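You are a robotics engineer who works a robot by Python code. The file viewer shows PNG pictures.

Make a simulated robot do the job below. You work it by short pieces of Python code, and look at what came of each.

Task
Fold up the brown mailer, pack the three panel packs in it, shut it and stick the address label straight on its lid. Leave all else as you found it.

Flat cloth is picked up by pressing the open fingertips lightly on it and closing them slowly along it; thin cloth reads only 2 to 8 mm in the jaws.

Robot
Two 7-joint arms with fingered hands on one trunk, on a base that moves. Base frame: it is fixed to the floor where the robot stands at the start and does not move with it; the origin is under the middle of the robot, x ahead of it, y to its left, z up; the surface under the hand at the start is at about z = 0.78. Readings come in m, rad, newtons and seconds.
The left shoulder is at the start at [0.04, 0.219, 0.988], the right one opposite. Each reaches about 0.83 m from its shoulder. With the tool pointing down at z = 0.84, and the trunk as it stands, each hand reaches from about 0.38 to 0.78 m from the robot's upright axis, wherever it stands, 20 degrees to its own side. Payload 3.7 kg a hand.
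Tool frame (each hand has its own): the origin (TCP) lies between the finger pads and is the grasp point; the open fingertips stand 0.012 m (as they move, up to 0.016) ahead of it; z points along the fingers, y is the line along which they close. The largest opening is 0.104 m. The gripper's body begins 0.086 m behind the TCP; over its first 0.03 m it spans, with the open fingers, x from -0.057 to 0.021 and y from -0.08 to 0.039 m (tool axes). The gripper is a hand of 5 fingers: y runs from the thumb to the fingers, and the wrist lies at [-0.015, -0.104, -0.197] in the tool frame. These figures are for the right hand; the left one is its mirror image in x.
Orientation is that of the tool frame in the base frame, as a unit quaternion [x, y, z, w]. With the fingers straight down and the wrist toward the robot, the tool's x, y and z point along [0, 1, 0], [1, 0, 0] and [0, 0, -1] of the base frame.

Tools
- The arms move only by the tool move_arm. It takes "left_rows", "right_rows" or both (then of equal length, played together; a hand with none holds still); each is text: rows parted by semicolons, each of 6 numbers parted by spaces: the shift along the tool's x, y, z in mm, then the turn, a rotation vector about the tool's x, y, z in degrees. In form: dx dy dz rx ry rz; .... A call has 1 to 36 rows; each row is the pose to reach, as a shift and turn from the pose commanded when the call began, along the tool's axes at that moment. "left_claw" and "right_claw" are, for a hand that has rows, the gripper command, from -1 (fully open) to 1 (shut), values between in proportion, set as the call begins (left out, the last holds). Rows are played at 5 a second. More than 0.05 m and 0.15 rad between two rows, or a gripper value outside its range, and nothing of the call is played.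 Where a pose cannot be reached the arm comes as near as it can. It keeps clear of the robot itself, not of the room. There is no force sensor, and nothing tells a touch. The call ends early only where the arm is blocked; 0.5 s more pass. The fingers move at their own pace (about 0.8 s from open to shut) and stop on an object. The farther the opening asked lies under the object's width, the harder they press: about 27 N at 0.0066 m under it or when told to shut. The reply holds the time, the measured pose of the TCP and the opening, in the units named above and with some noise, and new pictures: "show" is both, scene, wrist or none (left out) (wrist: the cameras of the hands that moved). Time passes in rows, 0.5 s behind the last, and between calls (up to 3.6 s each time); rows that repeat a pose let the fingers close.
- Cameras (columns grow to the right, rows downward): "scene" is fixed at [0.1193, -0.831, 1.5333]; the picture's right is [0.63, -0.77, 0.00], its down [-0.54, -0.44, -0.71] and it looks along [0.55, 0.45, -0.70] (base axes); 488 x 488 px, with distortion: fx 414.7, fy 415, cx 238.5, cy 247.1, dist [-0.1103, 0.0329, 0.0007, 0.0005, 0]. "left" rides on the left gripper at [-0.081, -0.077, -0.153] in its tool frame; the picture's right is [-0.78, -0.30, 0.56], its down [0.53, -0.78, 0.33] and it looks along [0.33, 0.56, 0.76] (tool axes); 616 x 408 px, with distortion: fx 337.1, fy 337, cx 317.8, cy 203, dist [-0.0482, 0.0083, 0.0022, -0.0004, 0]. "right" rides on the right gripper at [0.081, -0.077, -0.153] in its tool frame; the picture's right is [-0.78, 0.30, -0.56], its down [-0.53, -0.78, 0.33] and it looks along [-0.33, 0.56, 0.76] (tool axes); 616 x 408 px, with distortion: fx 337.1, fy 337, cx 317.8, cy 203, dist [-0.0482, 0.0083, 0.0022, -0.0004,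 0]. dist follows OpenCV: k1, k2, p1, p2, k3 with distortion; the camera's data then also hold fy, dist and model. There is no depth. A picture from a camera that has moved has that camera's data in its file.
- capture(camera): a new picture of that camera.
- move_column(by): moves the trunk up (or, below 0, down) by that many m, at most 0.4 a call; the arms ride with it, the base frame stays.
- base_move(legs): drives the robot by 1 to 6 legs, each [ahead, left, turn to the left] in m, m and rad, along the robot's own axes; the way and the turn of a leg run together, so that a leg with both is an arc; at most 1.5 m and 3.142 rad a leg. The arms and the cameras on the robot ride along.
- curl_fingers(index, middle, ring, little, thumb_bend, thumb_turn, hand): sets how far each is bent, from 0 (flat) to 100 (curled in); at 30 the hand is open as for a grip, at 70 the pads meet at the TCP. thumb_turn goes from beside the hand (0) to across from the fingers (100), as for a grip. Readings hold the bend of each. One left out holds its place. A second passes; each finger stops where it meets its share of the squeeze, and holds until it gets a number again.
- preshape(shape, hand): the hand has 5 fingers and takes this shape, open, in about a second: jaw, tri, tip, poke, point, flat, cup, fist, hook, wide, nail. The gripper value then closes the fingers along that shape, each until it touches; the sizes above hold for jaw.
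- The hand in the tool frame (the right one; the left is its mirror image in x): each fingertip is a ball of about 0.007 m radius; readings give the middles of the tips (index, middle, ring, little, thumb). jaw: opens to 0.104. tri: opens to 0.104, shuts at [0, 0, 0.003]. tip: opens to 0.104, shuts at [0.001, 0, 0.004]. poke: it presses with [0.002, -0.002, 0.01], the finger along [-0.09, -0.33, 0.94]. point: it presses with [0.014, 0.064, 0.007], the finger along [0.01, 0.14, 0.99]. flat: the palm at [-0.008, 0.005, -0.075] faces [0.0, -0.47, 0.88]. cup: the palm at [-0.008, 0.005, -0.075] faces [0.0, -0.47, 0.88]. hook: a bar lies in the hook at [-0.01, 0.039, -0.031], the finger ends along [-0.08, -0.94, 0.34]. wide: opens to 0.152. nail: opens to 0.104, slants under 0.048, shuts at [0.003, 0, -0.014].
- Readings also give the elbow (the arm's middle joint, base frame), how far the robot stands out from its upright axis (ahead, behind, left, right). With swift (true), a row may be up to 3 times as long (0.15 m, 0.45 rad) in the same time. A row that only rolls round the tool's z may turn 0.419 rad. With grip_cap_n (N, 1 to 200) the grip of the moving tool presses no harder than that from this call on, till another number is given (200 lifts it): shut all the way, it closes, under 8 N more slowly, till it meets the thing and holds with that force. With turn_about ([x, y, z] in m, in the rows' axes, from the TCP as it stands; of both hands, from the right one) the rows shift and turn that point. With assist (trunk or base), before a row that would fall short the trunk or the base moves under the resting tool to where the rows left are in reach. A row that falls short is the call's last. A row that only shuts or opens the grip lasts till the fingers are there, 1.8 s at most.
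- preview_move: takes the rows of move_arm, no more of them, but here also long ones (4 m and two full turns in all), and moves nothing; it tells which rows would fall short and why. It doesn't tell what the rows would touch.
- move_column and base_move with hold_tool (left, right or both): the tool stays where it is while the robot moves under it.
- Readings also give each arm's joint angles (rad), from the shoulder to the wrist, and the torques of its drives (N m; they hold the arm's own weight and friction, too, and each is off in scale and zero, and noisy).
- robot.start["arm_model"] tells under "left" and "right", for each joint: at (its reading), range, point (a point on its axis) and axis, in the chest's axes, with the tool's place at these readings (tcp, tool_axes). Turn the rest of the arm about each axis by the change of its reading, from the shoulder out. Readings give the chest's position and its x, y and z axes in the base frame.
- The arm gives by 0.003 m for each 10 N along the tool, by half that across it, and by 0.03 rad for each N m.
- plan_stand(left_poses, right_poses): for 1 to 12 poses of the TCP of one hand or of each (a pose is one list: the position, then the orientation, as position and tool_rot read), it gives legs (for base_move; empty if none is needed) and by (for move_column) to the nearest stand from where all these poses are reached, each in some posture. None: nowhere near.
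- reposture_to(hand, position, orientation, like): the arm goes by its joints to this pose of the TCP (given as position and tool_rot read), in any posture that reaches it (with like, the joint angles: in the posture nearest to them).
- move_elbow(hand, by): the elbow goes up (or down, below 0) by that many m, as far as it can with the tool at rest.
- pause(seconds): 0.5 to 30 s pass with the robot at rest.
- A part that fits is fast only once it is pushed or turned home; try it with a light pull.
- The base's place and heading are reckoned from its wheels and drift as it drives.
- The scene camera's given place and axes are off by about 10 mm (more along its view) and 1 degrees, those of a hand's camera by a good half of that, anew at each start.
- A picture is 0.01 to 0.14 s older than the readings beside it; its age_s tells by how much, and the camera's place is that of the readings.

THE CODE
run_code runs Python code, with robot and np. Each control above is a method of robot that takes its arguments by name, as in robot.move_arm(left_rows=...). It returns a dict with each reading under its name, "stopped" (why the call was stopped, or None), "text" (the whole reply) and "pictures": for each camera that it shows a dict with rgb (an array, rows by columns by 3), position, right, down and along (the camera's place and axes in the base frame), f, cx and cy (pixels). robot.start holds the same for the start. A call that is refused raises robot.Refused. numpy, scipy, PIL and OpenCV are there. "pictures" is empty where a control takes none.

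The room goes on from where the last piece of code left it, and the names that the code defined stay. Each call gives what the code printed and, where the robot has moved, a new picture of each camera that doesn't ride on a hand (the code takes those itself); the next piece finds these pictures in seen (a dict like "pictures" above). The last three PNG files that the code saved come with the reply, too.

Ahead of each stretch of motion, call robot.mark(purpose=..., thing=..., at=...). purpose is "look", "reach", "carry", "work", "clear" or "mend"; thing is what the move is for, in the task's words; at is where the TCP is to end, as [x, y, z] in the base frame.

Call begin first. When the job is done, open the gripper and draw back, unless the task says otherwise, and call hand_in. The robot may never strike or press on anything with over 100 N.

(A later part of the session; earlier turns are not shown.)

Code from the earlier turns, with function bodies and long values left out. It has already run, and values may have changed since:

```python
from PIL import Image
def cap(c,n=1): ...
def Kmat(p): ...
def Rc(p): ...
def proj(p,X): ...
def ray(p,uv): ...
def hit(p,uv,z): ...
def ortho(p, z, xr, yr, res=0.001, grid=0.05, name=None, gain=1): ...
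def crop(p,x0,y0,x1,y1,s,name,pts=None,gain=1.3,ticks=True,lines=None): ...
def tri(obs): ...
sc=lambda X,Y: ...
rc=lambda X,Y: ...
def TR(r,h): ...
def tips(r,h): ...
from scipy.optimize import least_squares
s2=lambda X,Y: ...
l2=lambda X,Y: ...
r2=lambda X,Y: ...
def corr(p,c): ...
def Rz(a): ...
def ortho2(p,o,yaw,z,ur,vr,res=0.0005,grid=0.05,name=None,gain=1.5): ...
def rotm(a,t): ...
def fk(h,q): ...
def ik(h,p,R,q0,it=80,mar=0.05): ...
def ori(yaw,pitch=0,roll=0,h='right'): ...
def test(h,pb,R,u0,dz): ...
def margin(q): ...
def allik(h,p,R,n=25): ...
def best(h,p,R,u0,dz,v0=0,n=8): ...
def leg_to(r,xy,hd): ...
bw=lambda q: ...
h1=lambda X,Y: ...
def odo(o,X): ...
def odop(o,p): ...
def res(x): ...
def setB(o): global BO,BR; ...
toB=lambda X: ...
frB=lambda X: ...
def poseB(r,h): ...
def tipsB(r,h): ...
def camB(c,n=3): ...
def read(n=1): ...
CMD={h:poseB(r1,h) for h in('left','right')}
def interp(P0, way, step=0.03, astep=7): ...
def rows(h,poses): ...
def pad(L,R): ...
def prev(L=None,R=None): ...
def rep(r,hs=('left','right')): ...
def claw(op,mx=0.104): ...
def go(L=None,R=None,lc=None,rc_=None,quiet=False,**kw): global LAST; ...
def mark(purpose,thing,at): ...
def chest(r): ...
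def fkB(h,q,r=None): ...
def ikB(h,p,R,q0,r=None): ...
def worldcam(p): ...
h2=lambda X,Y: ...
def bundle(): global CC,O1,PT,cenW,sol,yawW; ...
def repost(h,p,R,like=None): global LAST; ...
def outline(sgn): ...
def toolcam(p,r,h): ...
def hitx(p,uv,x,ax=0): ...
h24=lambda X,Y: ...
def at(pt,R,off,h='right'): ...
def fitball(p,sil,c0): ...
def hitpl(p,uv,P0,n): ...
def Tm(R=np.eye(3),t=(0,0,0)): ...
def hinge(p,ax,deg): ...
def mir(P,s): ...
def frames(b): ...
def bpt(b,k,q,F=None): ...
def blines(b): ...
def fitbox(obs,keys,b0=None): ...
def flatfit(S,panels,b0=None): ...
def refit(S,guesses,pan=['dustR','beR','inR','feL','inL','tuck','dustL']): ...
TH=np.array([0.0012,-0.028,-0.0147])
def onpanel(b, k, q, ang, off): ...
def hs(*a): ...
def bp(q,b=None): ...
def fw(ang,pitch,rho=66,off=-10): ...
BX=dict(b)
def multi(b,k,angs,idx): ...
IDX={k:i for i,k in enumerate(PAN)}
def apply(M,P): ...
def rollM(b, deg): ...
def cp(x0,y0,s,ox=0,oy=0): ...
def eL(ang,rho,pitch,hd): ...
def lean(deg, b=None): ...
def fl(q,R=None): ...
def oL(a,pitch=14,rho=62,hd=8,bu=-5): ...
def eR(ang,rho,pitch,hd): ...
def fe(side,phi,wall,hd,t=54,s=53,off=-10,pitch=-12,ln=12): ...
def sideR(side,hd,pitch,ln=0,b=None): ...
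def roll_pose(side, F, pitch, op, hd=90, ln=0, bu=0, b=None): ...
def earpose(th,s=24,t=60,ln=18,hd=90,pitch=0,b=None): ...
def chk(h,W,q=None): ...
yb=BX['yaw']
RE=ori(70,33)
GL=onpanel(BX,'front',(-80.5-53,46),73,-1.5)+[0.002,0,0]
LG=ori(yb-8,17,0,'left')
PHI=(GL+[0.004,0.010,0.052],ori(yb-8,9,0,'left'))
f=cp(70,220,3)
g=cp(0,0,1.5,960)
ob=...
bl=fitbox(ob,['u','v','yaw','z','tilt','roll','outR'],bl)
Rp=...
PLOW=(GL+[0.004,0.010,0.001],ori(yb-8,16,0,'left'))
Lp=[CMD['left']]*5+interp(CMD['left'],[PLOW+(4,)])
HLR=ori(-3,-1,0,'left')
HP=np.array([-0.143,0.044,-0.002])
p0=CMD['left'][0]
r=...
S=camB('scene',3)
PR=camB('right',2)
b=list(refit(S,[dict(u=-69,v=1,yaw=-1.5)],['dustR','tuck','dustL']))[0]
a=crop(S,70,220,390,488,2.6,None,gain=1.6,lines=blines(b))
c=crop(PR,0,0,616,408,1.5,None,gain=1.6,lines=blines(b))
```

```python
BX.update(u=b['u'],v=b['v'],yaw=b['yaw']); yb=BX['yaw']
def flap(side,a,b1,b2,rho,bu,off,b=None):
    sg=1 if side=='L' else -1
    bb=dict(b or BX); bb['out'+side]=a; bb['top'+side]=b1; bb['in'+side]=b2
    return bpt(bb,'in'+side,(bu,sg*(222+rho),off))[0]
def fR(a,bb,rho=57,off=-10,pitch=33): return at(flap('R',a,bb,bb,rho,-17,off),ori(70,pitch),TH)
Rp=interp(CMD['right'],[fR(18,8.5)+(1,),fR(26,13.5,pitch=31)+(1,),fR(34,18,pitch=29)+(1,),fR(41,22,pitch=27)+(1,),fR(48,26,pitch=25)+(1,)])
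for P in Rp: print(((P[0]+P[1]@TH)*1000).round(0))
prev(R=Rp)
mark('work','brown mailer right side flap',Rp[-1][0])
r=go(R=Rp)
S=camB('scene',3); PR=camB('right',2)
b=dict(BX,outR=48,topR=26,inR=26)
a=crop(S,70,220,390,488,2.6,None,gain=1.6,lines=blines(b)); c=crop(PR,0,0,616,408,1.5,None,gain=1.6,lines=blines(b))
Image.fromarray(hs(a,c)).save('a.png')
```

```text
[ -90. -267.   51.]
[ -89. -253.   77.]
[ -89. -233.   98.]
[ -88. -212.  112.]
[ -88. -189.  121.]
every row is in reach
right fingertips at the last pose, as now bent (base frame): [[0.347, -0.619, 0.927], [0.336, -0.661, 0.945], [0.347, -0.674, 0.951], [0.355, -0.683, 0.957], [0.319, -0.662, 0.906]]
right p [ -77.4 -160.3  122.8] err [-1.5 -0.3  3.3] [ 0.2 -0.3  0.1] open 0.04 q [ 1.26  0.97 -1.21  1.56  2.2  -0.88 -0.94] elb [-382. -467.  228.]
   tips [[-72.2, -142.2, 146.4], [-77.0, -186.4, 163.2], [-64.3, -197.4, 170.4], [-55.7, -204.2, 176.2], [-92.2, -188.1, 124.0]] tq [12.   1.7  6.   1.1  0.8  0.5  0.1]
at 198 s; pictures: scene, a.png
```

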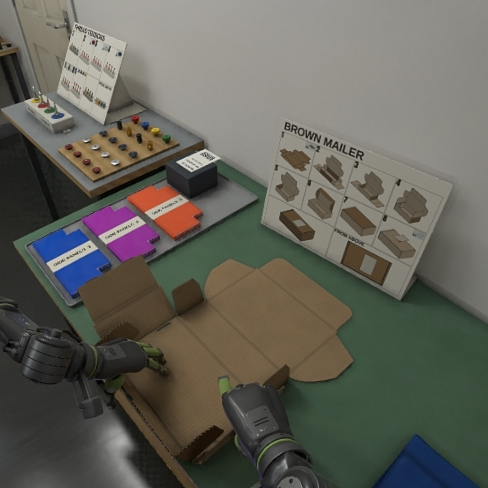

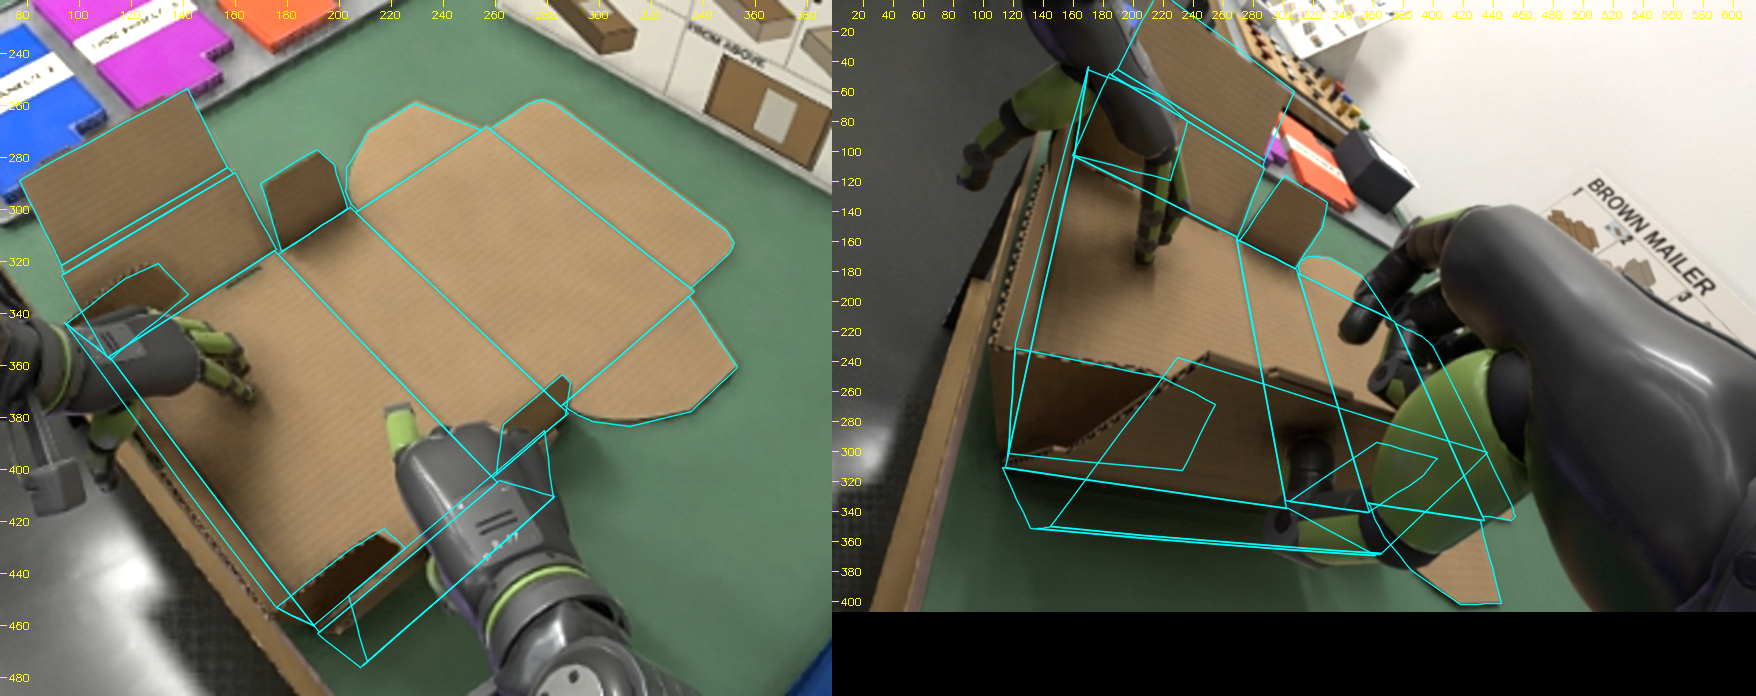

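```python
f=cp(70,220,2.6); g=cp(0,0,1.5,832)
ob=[(PR,'inR',(-75.5,-298),g(1208,352)),(PR,'inR',(-78,-222),g(1070,448)),(S,'outR',(-82,-215),f(338,633))]
def fit2(ob,keys,b0,tie=None):
    b=dict(b0)
    def f_(x):
        for k,v in zip(keys,x): b[k]=v
        if tie:
            for k,k2 in tie.items(): b[k]=b[k2]
        F=frames(b); return np.concatenate([proj(p,bpt(b,k,q,F))[0]-uv for p,k,q,uv in ob])
    s=least_squares(f_,[b[k] for k in keys],loss='soft_l1'); f_(s.x)
    print({k:round(float(b[k]),1) for k in keys},'res',np.round(s.fun,1).tolist()); return b
b=fit2(ob,['outR','topR'],dict(BX,outR=60,topR=10,front=68),{'inR':'topR'})
a=crop(S,160,360,320,488,5,None,gain=1.8,lines=[blines(b)[IDX[k]] for k in('outR','inR','front','feR')]); c=crop(PR,90,180,420,408,3,None,gain=2,lines=[blines(b)[IDX[k]] for k in('outR','inR','front','feR')])
Image.fromarray(hs(a,c)).save('a.png')
crop(PR,90,180,420,408,4,'b.png',gain=2.2)
```

```text
{'outR': 66.4, 'topR': 6.0} res [-2.1, -0.0, 2.5, 0.1, -0.2, 0.0]
at 198 s; pictures: a.png, b.png
```

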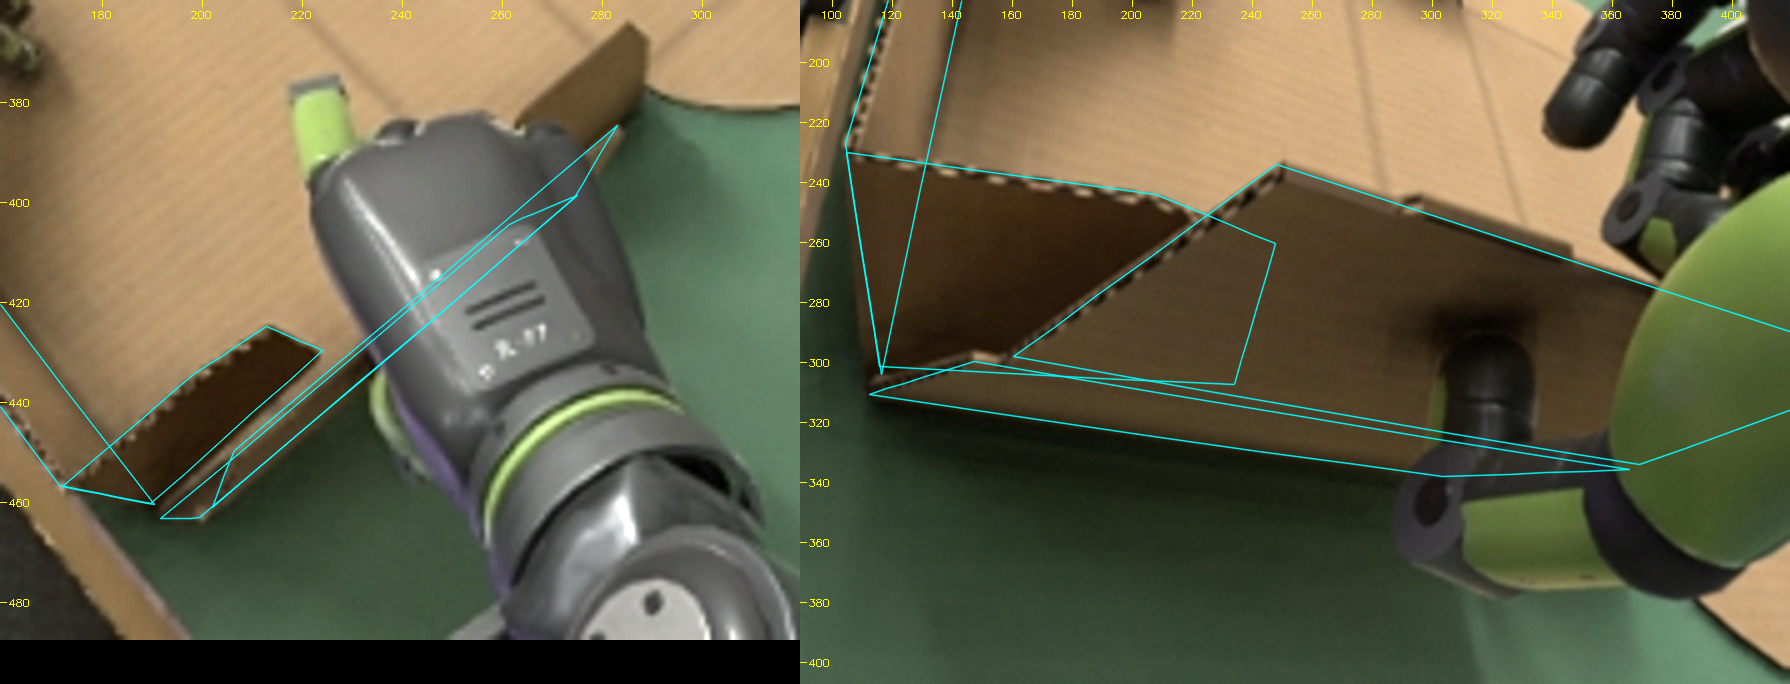

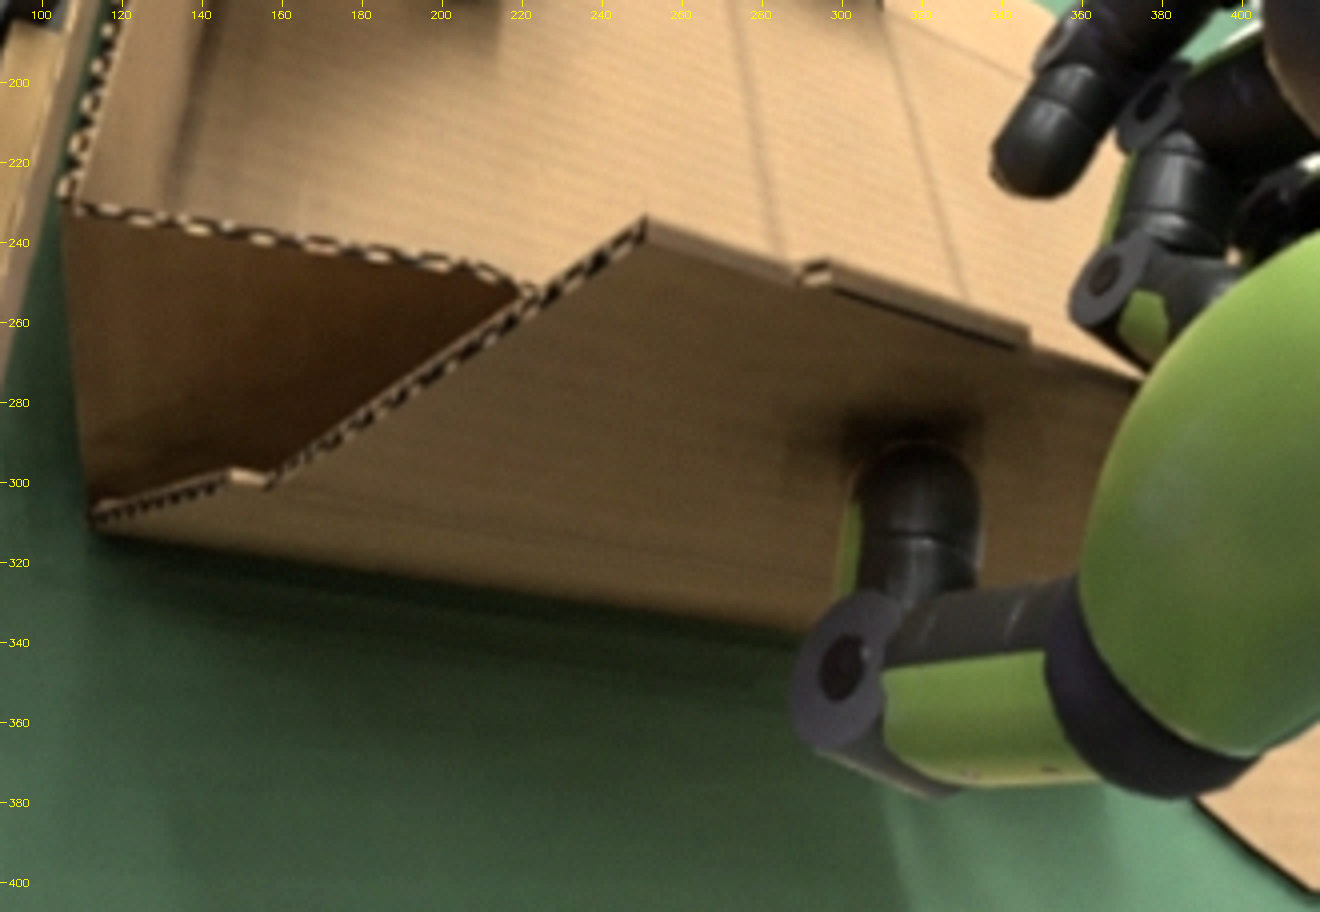

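```python
BX.update(front=68)
EP=earpose(0,s=24,t=60,ln=16,hd=92)
Rp=interp(CMD['right'],[fR(54,5,52,pitch=26)+(1,),fR(42,4,56,pitch=27)+(1,),fR(33,3,72,-12,pitch=26)+(1,),fR(33,3,100,-10,pitch=22)+(1,),
    at(bp((5,-275,140)),ori(76,15),TH)+(2,)])
n0=len(Rp)
Rp+=interp(Rp[-1],[(EP[0]-EP[1][:,2]*0.085,EP[1],5)])
for P in Rp: print(((P[0]+P[1]@TH)*1000).round(0))
prev(R=Rp)
mark('clear','brown mailer right side flap',Rp[n0-1][0])
r=go(R=Rp[:n0],quiet=True)
mark('reach','brown mailer rear right ear',EP[0])
r=go(R=Rp[n0:])
r=robot.preshape(shape='jaw',hand='right'); LAST=r
S=camB('scene',3); PR=camB('right',2)
b=dict(BX,outR=35,topR=3,inR=3)
a=crop(S,70,220,390,488,2.6,None,gain=1.6,lines=blines(b)); c=crop(PR,0,0,616,408,1.5,None,gain=1.6,lines=blines(b))
Image.fromarray(hs(a,c)).save('a.png')
```

```text
[ -89. -217.  110.]
[ -89. -242.   92.]
[ -90. -269.   81.]
[ -90. -290.  101.]
[ -79. -282.  120.]
[ -68. -273.  140.]
[ -53. -251.  143.]
[ -38. -229.  146.]
[ -23. -208.  149.]
[  -8. -185.  153.]
[   7. -163.  156.]
every row is in reach
right fingertips at the last pose, as now bent (base frame): [[0.428, -0.596, 0.938], [0.424, -0.627, 0.974], [0.437, -0.631, 0.986], [0.445, -0.633, 0.996], [0.416, -0.65, 0.939]]
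right p [  11.6 -135.5  143.1] err [ 0.1 -0.1  1.4] [ 0.3 -0.2  0.1] open 0.0402 q [ 1.52  0.54 -1.28  1.08  1.86 -1.26 -1.19] elb [-285. -361.  279.]
   tips [[6.4, -108.4, 155.5], [7.7, -140.1, 190.8], [20.3, -142.3, 203.9], [29.7, -143.1, 213.5], [6.6, -163.8, 157.0]] tq [18.4  0.4  6.   0.8  0.6  0.5  0.1]
at 206 s; pictures: scene, a.png
```

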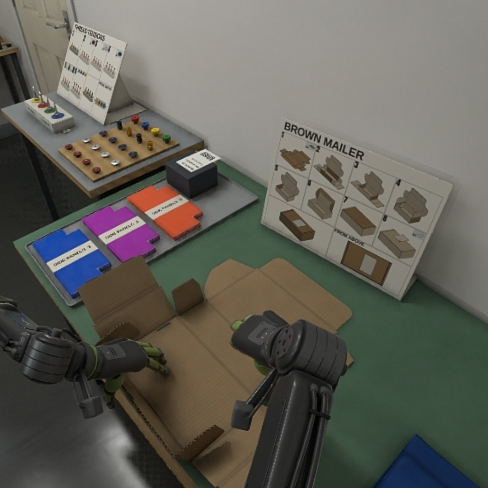

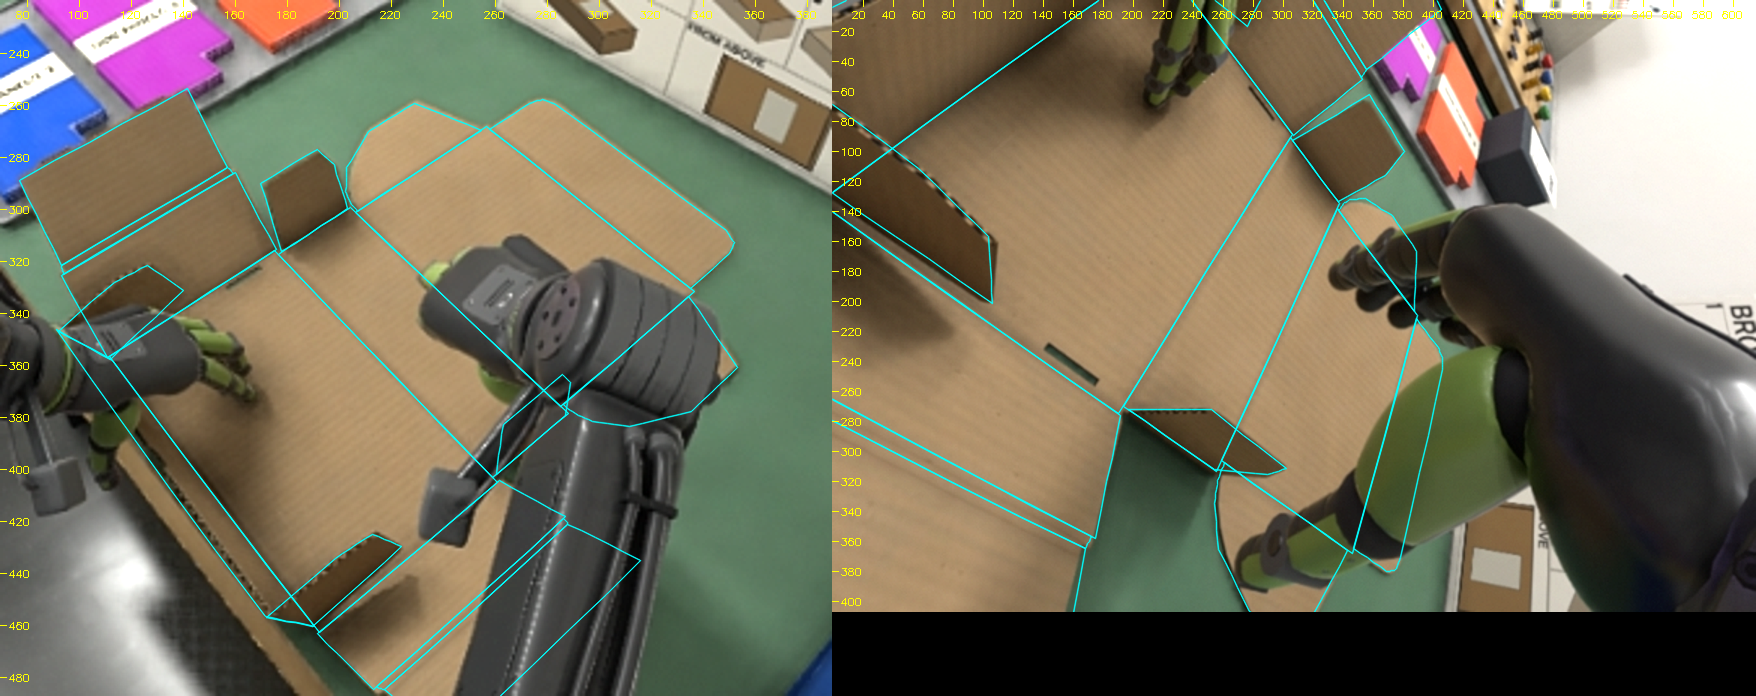

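```python
BX.update(outR=35,topR=3,inR=3)
EP=earpose(0,s=25,t=59,ln=13,hd=96); EP=(EP[0]+[0,-0.002,0],EP[1])
Rp=interp(CMD['right'],[EP+(6,)])
prev(R=Rp)
r=go(R=Rp,rc_=claw(0.036))
r=go(R=[EP]*3,rc_=1)
PR=camB('right',2); S=camB('scene',2)
a=crop(S,70,220,390,488,2.6,None,gain=1.6,lines=blines(BX)); c=crop(PR,0,0,616,408,1.5,None,gain=1.6,lines=[blines(BX)[IDX[k]] for k in('base','beR','back')])
Image.fromarray(hs(a,c)).save('a.png')
```

```text
every row is in reach
right fingertips at the last pose, as now bent (base frame): [[0.451, -0.572, 0.838], [0.468, -0.571, 0.841], [0.484, -0.571, 0.847], [0.493, -0.577, 0.868], [0.449, -0.69, 0.843]]
right p [  35.6 -138.7   58.5] err [-0.3 -0.8 -0.5] [-0.   0.1  0. ] open 0.0355 q [ 1.43  0.37 -1.3   0.73  1.9  -1.29 -1.47] elb [-268. -314.  248.]
   tips [[29.2, -116.2, 52.1], [45.4, -112.8, 55.7], [60.0, -110.8, 63.9], [71.4, -108.9, 79.2], [38.6, -161.6, 56.5]] tq [18.6 -0.1  4.3  1.3  0.6  0.4  0.1]
right p [  35.8 -138.5   58.3] err [-0.2 -0.6 -0.7] [-0.   0.1  0.1] open 0.0 q [ 1.43  0.37 -1.3   0.73  1.9  -1.29 -1.47] elb [-268. -314.  248.]
   tips [[31.3, -133.7, 53.3], [46.1, -134.1, 57.2], [62.1, -134.2, 63.1], [73.7, -133.2, 79.8], [35.8, -145.5, 57.2]] tq [19.2 -0.2  4.4  0.8  0.8  0.1  0.2]
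at 213 s; pictures: scene, a.png
```

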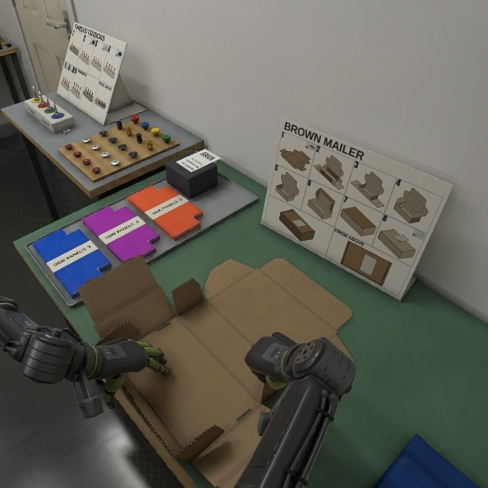

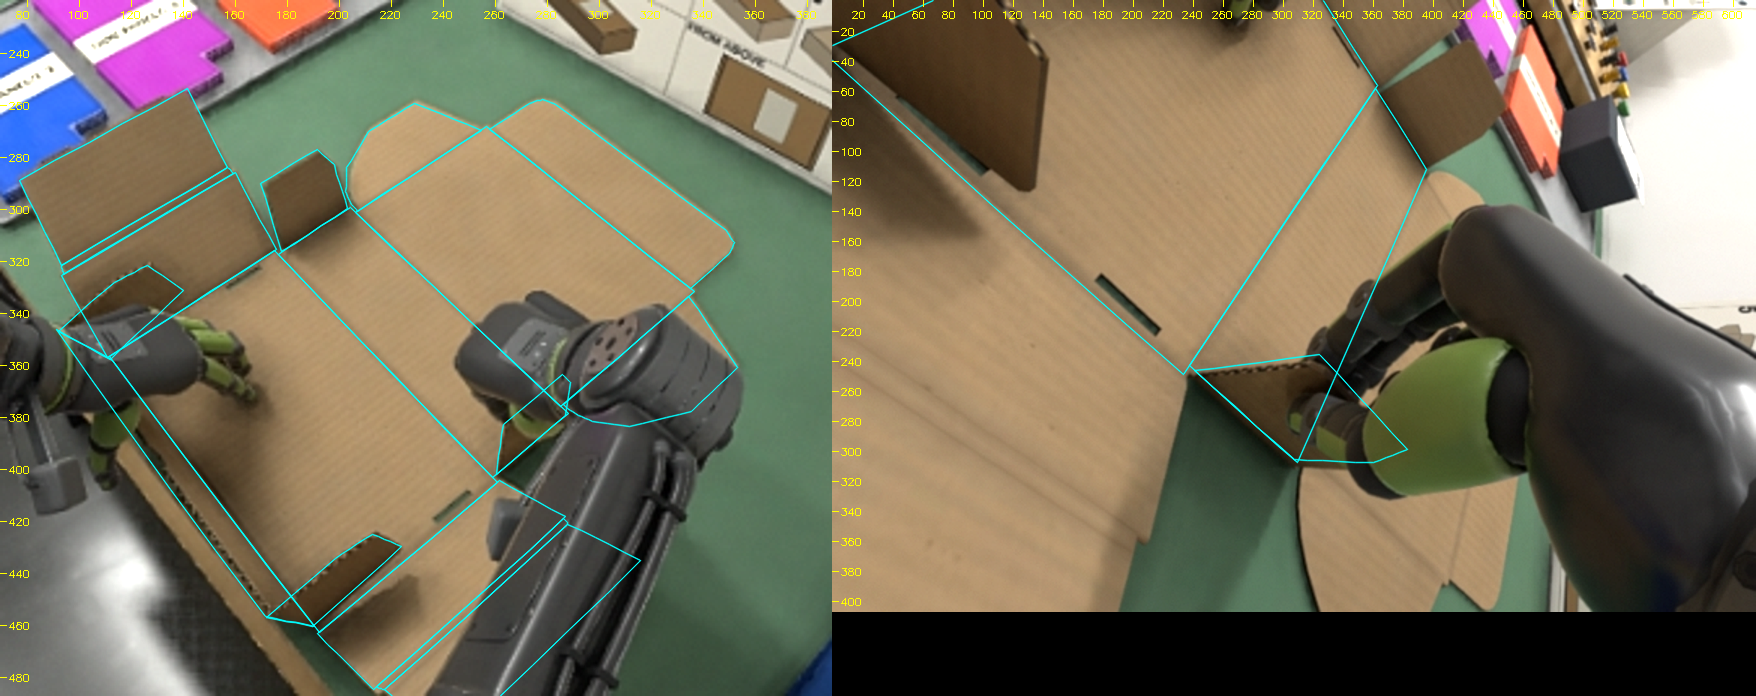

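```python
def eP(th,s=25,t=59): 
    P=earpose(th,s=s,t=t,ln=13+8*th/85,hd=96); return (P[0]+[0,-0.002*(1-th/85),0],P[1])
Rp=[eP(t) for t in (7,16,26,37,48)]
mark('work','brown mailer back wall',eP(85)[0])
r=go(R=Rp); rep(r,['left'])
PR=camB('right',2); S=camB('scene',2); PL=camB('left',2)
b=dict(BX,back=48,lid=-5)
a=crop(S,70,150,390,488,2.4,None,gain=1.6,lines=blines(b)); c=crop(PR,0,0,616,408,1.5,None,gain=1.6,lines=[blines(b)[IDX[k]] for k in('base','beR','back','beL')])
Image.fromarray(hs(a,c)).save('a.png')
crop(PL,0,0,616,408,1.5,'b.png',gain=1.6,lines=blines(b))
```

```text
right p [ -13.2 -137.8   60.9] err [ 3.  -2.2  2.9] [-0.1 -0.4 -0.3] open 0.0 q [ 1.4   0.62 -1.35  1.25  1.83 -1.11 -1.24] elb [-303. -387.  239.]
   tips [[-18.0, -131.4, 55.4], [-2.7, -133.5, 60.7], [12.7, -135.9, 69.5], [22.8, -132.8, 85.6], [-13.1, -144.8, 59.8]] tq [13.6 -1.6  4.3  2.7  1.8 -0.8  0.5]
left p [-143.7   45.1    7.6] err [-0.7  1.1  9.6] [-0.4 -2.7 -0.1] open 0.0935 q [ 0.95  0.44 -1.16  2.02  0.44 -1.68  1.2 ] elb [-320.  340.  117.]
   tips [[-85.0, 36.2, 7.3], [-84.7, 52.9, 5.4], [-82.5, 70.0, 9.5], [-84.8, 86.2, 28.5], [-198.5, 47.1, 4.3]] tq [ 5.9  3.6 -0.3 -2.7  1.1 -0.4 -0.1]
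at 214 s; pictures: scene, a.png, b.png
```

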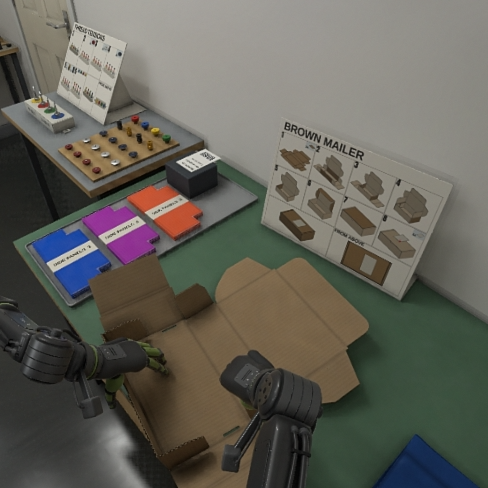

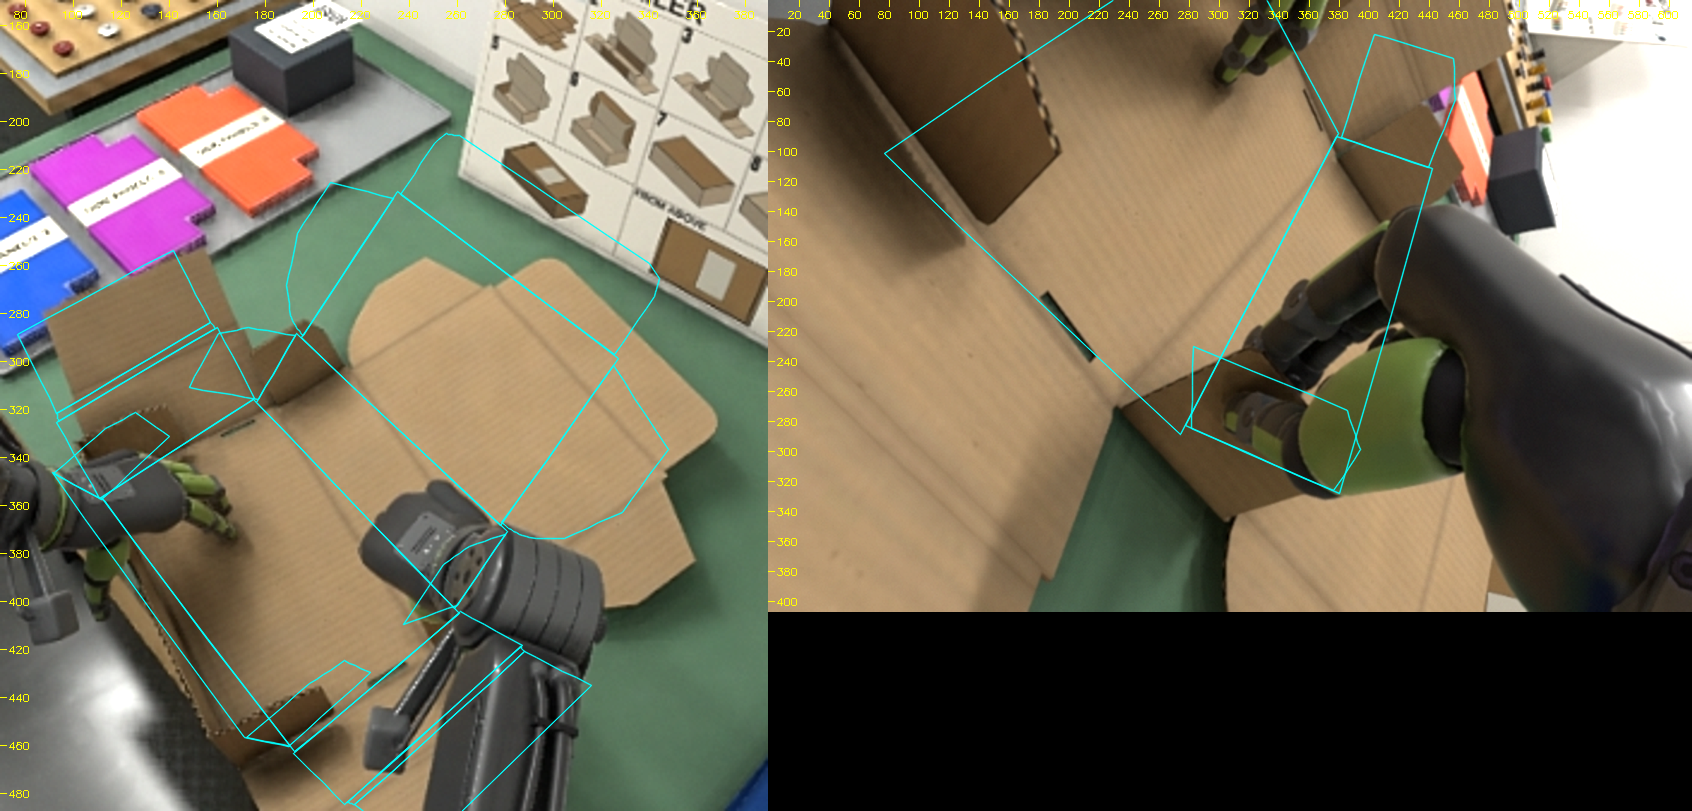

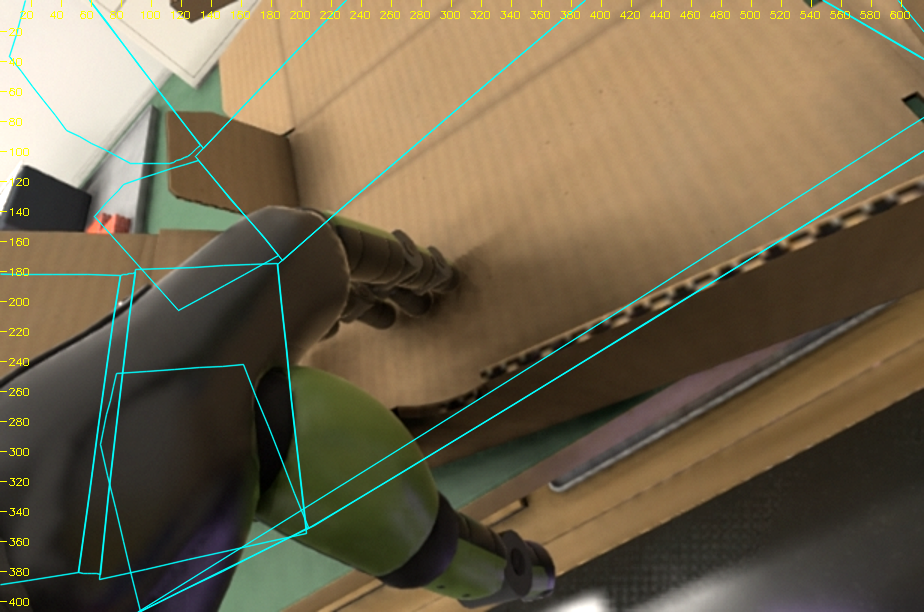

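```python
f=cp(70,150,2.4); g=cp(0,0,1.5,768); gl=cp(0,0,1.5)
ob=[(S,'base',q,f(*p)) for q,p in [((26.3,131.3),(221,435)),((60,131.3),(254,423))]]
ob+=[(S,'dustL',(286,196),f(427,257)),(S,'dustR',(286,-196),f(696,561)),(S,'lid',(317,126),f(489,286)),(S,'lid',(317,-126),f(665,477)),(S,'beL',(141,212),f(305,320))]
ob+=[(PR,'base',(26.3,-131.3),g(1043,294)),(PR,'base',(60,-131.3),g(1093,361)),(PR,'base',(83,-137),g(1118,409)),(PR,'back',(158,-132),g(1228,520)),(PR,'base',(26.3,131.3),g(1305,90)),(PR,'base',(60,131.3),g(1321,130))]
ob+=[(PL,'back',(158,131),gl(290,132)),(PL,'beL',(141,212),gl(168,112))]
b=fitbox(ob,['u','v','yaw','back','lid','z','roll'],dict(BX,yaw=-13,back=10,lid=-5))
a=crop(S,70,220,390,488,2.6,None,gain=1.6,lines=blines(b)); c=crop(PR,0,0,616,408,1.5,None,gain=1.6,lines=blines(b))
Image.fromarray(hs(a,c)).save('a.png')
Fb=frames(b); 
for k in ('beR',):
    T=np.linalg.inv(Fb[k]); print([((T[:3,:3]@p+T[:3,3])*1000).round(1) for p in tipsB(LAST,'right')])
```

```text
{'u': np.float64(-81.8), 'v': np.float64(-0.9), 'yaw': np.float64(-11.3), 'back': np.float64(9.4), 'lid': np.float64(2.5), 'z': np.float64(1.9), 'roll': np.float64(-0.6)} res [0.1, 1.2, 0.5, -0.3, -0.9, 0.9, -0.3, 0.3, 0.4, -0.0, 0.3, -1.2, -0.0, -1.0, -0.1, -0.2, 0.2, -0.3, -1.2, 1.6, 0.5, -1.5, -1.0, 0.2, 0.8, 1.6, 1.1, 2.3, -4.9, -1.0]
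[array([  96.6, -183.6,   19.7]), array([ 112.7, -186.3,   20.7]), array([ 129.5, -192.4,   21.5]), array([ 141.4, -206.7,   26.9]), array([ 104.7, -187. ,    7.6])]
at 214 s; pictures: a.png
```

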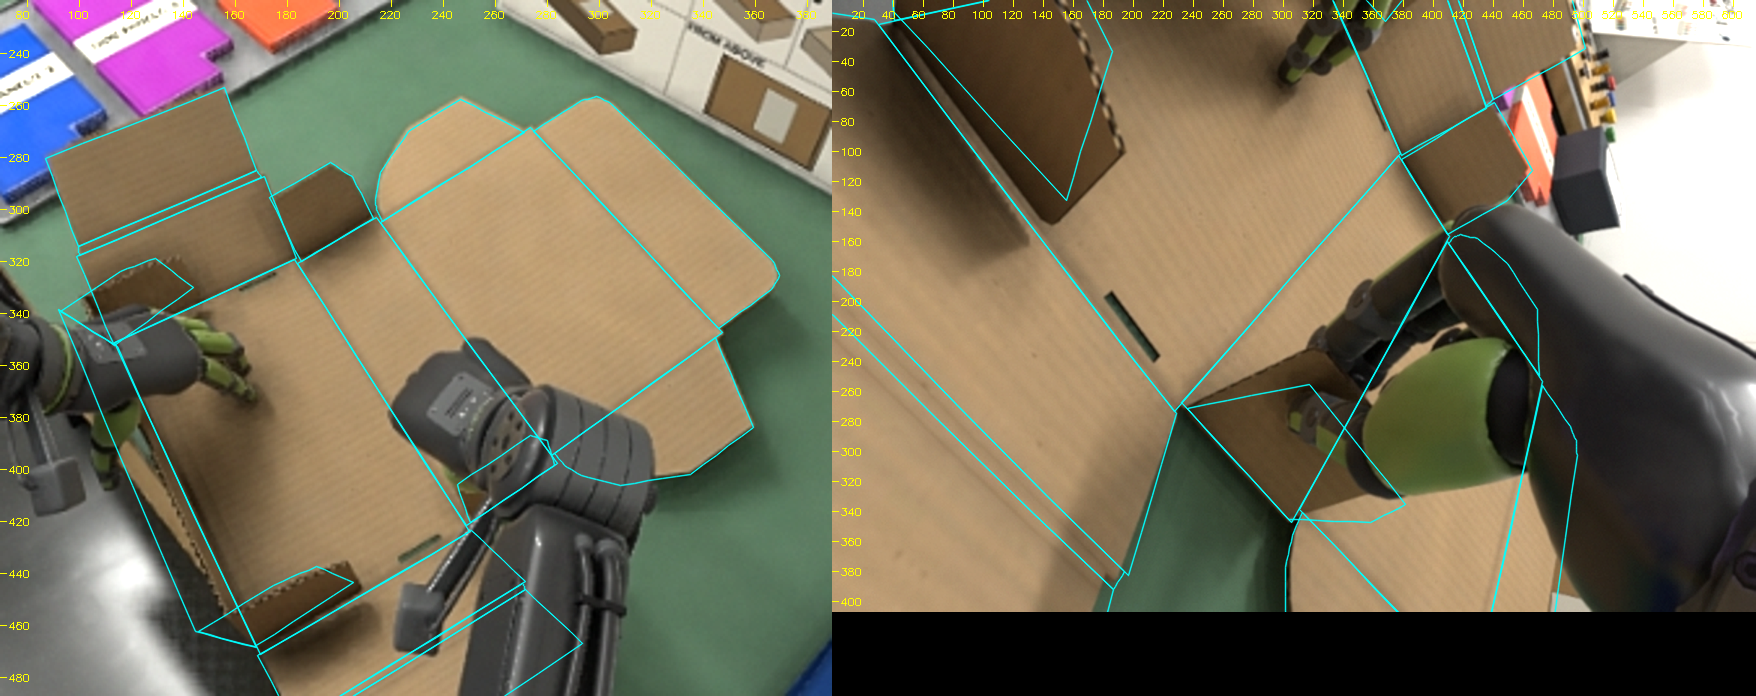

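```python
P0=eP(1); P0=(P0[0]+[0.003,0,0],P0[1])
Rp=interp(CMD['right'],[P0+(4,)])
HLR=ori(-8,-4,0,'left'); HP=np.array([-0.140,-0.042,-0.001])
Lp=[CMD['left']]*4+interp(CMD['left'],[((-0.144,0.040,0.022),ori(-3,0,0,'left'),2),((-0.143,-0.036,0.026),ori(-8,-2,0,'left'),3),((-0.140,-0.042,0.018),HLR,1),(HP,HLR,3)])
prev(Lp,Rp)
mark('mend','brown mailer',HP)
r=go(L=Lp,R=Rp)
PR=camB('right',2); S=camB('scene',3)
b=list(refit(S,[dict(u=-66,v=1,yaw=-1.5)],['dustR','tuck','dustL']))[0]
a=crop(S,70,220,390,488,2.6,None,gain=1.6,lines=blines(b)); c=crop(PR,0,0,616,408,1.5,None,gain=1.6,lines=blines(b))
Image.fromarray(hs(a,c)).save('a.png')
```

```text
every row is in reach
left fingertips at the last pose, as now bent (base frame): [[0.346, -0.531, 0.776], [0.35, -0.514, 0.775], [0.356, -0.498, 0.779], [0.359, -0.483, 0.798], [0.238, -0.495, 0.784]]
right fingertips at the last pose, as now bent (base frame): [[0.45, -0.624, 0.838], [0.466, -0.627, 0.843], [0.481, -0.63, 0.85], [0.493, -0.63, 0.865], [0.454, -0.637, 0.842]]
left p [-138.3  -41.2   11.4] err [ 1.7  0.8 12.4] [-0.3 -3.1  0.2] open 0.096 q [ 1.02  0.19 -1.21  1.8   0.46 -1.69  1.16] elb [-292.  262.  123.]
   tips [[-80.5, -55.0, 8.3], [-80.5, -37.9, 6.9], [-75.2, -21.5, 10.7], [-75.3, -5.4, 29.9], [-196.5, -32.5, 9.9]] tq [ 5.   2.  -1.1 -2.3  2.  -0.2 -0.1]
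right p [  36.8 -138.8   58.8] err [-1.1 -0.9 -0.6] [-0.1  0.1  0. ] open 0.0 q [ 1.44  0.37 -1.31  0.72  1.9  -1.29 -1.48] elb [-267. -316.  250.]
   tips [[31.2, -134.1, 53.6], [48.6, -133.7, 57.6], [63.2, -134.3, 64.9], [74.8, -133.5, 80.4], [36.8, -145.7, 57.7]] tq [19.7 -0.4  4.6  1.2  0.9  0.   0.1]
[-52.18   0.72  -4.3 ] 1.68
at 220 s; pictures: scene, a.png
```

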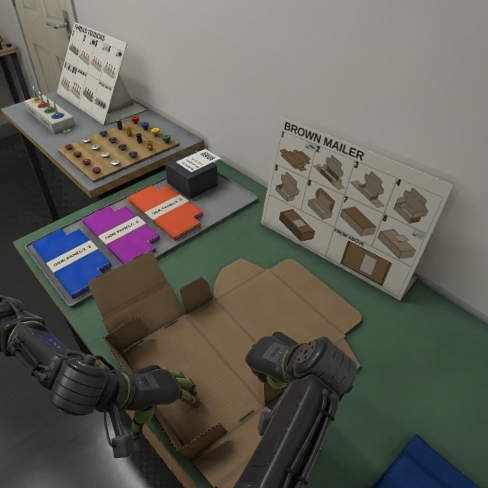

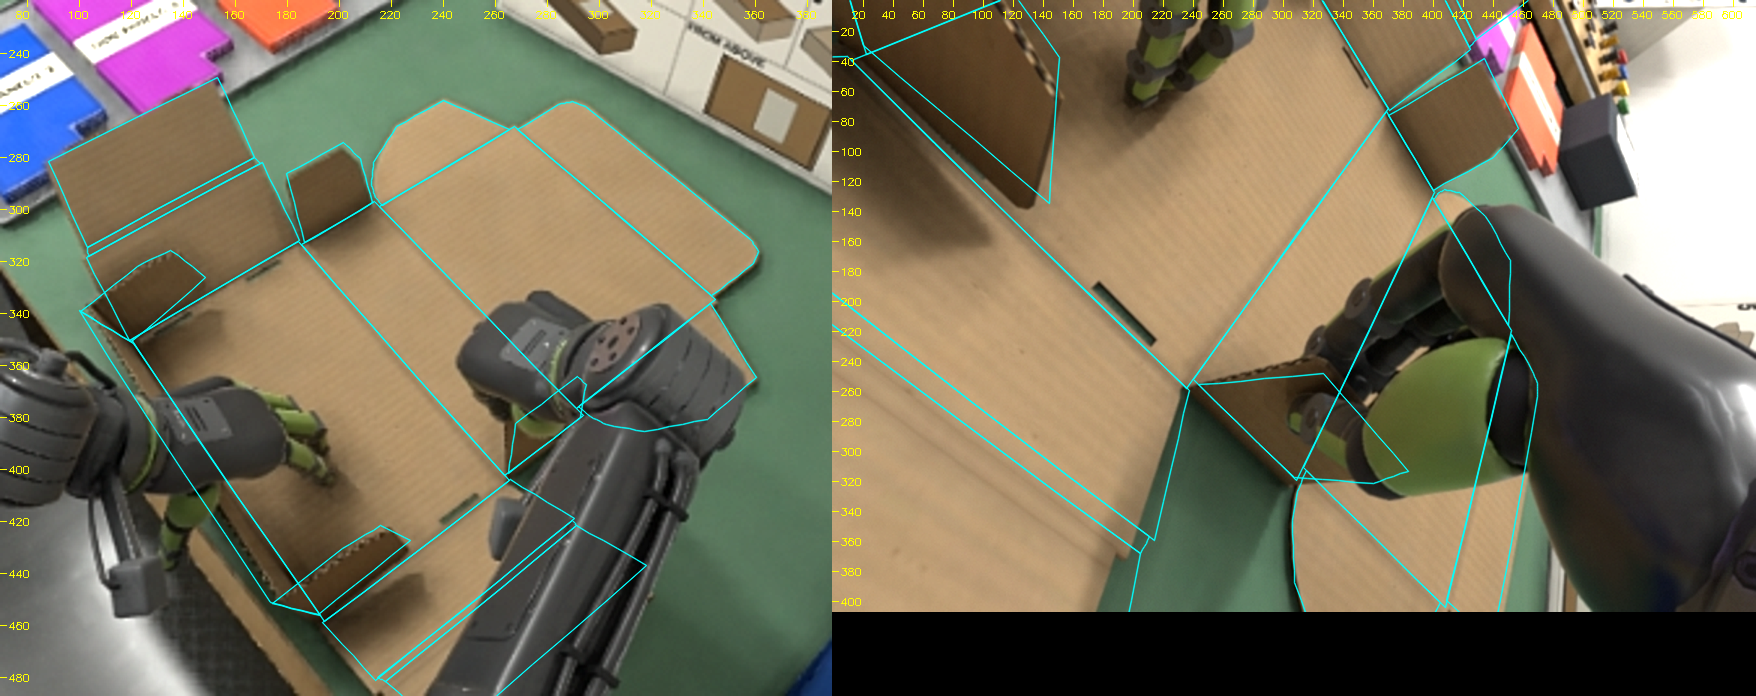

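```python
f=cp(70,220,2.6); g=cp(0,0,1.5,832)
ob=[(S,'base',q,f(*p)) for q,p in [((26.3,131.3),(247,280)),((60,131.3),(279,264)),((26.3,-131.3),(441,522)),((60,-131.3),(477,495))]]
ob+=[(S,'dustL',(286,196),f(443,100)),(S,'dustR',(286,-196),f(756,377)),(S,'lid',(317,126),f(514,128)),(S,'lid',(317,-126),f(714,297))]
ob+=[(PR,'base',(26.3,-131.3),g(1095,285)),(PR,'base',(60,-131.3),g(1154,343)),(PR,'base',(83,-137),g(1190,386)),(PR,'back',(158,-132),g(1297,487)),(PR,'base',(26.3,131.3),g(1344,50)),(PR,'base',(60,131.3),g(1367,86))]
b=fitbox(ob,['u','v','yaw','back','lid'],dict(BX,u=-52,yaw=-4,back=2,lid=0))
b['beR']=94
Fb=frames(b); T=np.linalg.inv(Fb['beR']); print([((T[:3,:3]@p+T[:3,3])*1000).round(1) for p in list(tipsB(LAST,'right'))+[poseB(LAST,'right')[0]]])
a=crop(S,70,220,390,488,2.6,None,gain=1.6,lines=blines(dict(b,front=60))); c=crop(PR,0,0,616,408,1.5,None,gain=1.6,lines=blines(dict(b,front=60)))
Image.fromarray(hs(a,c)).save('a.png')
```

```text
{'u': np.float64(-55.5), 'v': np.float64(-1.7), 'yaw': np.float64(-4.3), 'back': np.float64(3.0), 'lid': np.float64(-2.8)} res [0.1, 0.8, 0.9, -0.7, 0.4, 0.3, 0.8, -0.1, -0.1, -0.2, 0.3, 0.7, 0.1, -0.8, 0.7, 0.9, 0.9, -0.3, 0.8, -0.3, -3.8, 1.5, 0.0, -6.4, -1.3, -2.3, -0.0, 0.8]
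[array([  99.3, -187.2,    4.8]), array([ 116.8, -190.4,    6.4]), array([ 131.7, -196.9,    6.3]), array([ 144. , -211.8,    7. ]), array([ 106. , -190.1,   -6.6]), array([ 105.5, -191.8,    0.3])]
at 220 s; pictures: a.png
```

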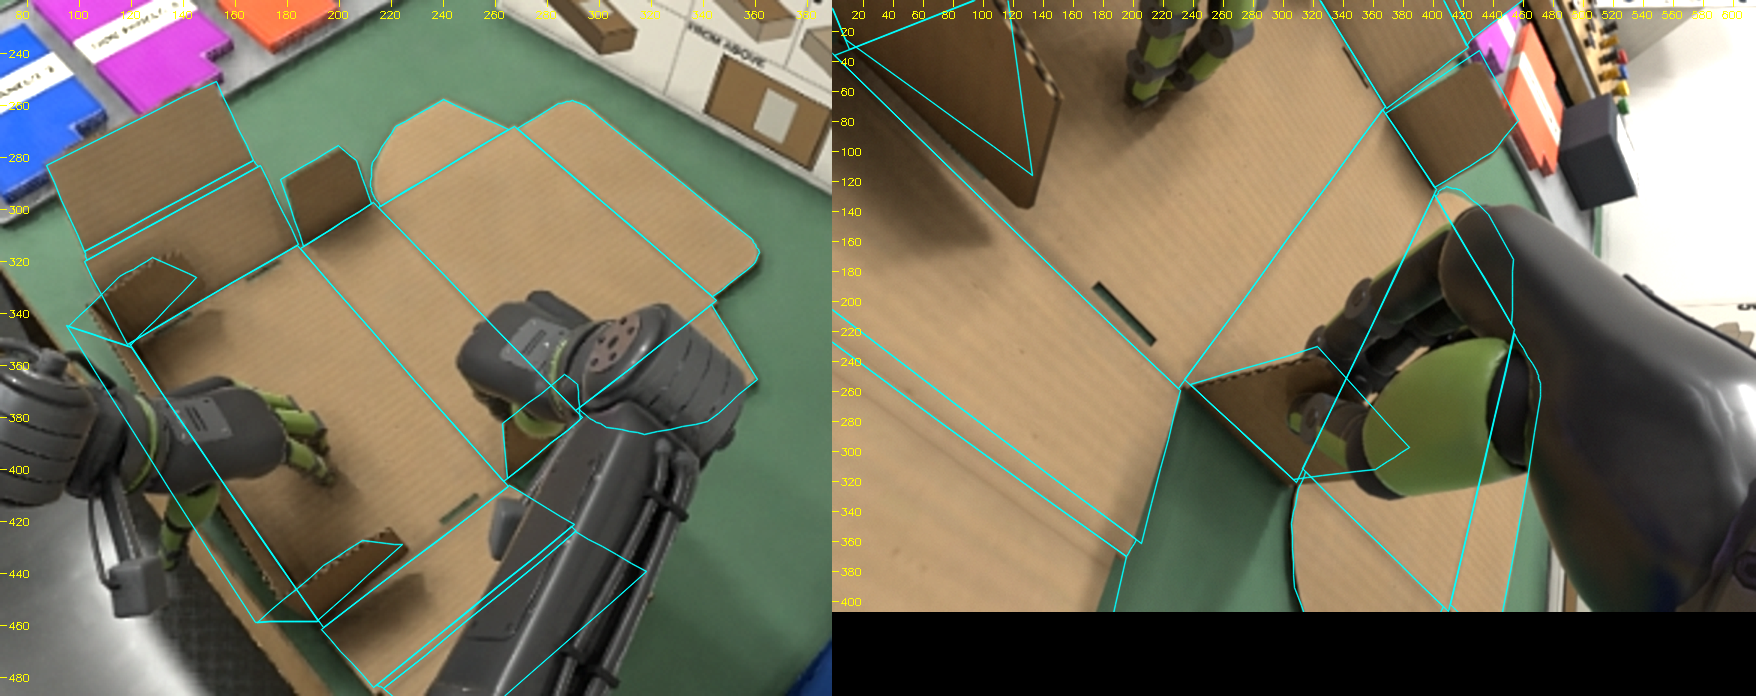

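```python
BX.update(u=b['u'],v=b['v'],yaw=b['yaw'],front=70); yb=BX['yaw']
def eP(th,s=25,t=56):
    P=earpose(th,s=s,t=t,ln=13+7*min(1,th/45),hd=99-2*th/85); return (P[0]+[0,0.001,0],P[1])
print(eP(3)[0]*1000,CMD['right'][0]*1000)
Rp=[eP(t) for t in (9,17,26,36,46)]
mark('work','brown mailer back wall',eP(85)[0])
r=go(R=Rp); rep(r,['left'])
PR=camB('right',2); S=camB('scene',2); PL=camB('left',2)
b=dict(BX,back=46,lid=-5)
a=crop(S,70,150,390,488,2.4,None,gain=1.6,lines=blines(b)); c=crop(PR,0,0,616,408,1.5,None,gain=1.6,lines=[blines(b)[IDX[k]] for k in('base','beR','back','beL')])
Image.fromarray(hs(a,c)).save('a.png')
crop(PL,0,0,616,408,1.5,'b.png',gain=1.6,lines=blines(b))
```

```text
[  36.51  -143.566   57.232] [  37.894 -137.911   59.427]
right p [  -2.1 -142.8   61.3] err [ 6.2 -2.6  4.5] [ 0.3 -1.5 -0.4] open 0.0 q [ 1.39  0.64 -1.35  1.28  1.78 -1.05 -1.23] elb [-305. -391.  243.]
   tips [[-6.7, -138.0, 55.3], [8.7, -139.3, 62.4], [22.8, -140.4, 70.7], [32.4, -138.3, 88.2], [0.1, -149.9, 60.5]] tq [11.8 -1.5  3.4  3.3  2.  -1.5  0.6]
left p [-140.7  -44.2   11.9] err [-0.7 -2.2 12.9] [-0.5 -3.1 -0. ] open 0.0962 q [ 1.02  0.19 -1.21  1.8   0.46 -1.68  1.16] elb [-292.  262.  123.]
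   tips [[-83.0, -58.2, 8.8], [-77.8, -43.2, 7.7], [-77.6, -24.7, 11.2], [-77.6, -8.5, 30.3], [-198.8, -35.2, 10.4]] tq [ 5.3  4.4 -0.4 -3.   1.4 -0.4 -0.2]
at 222 s; pictures: scene, a.png, b.png
```

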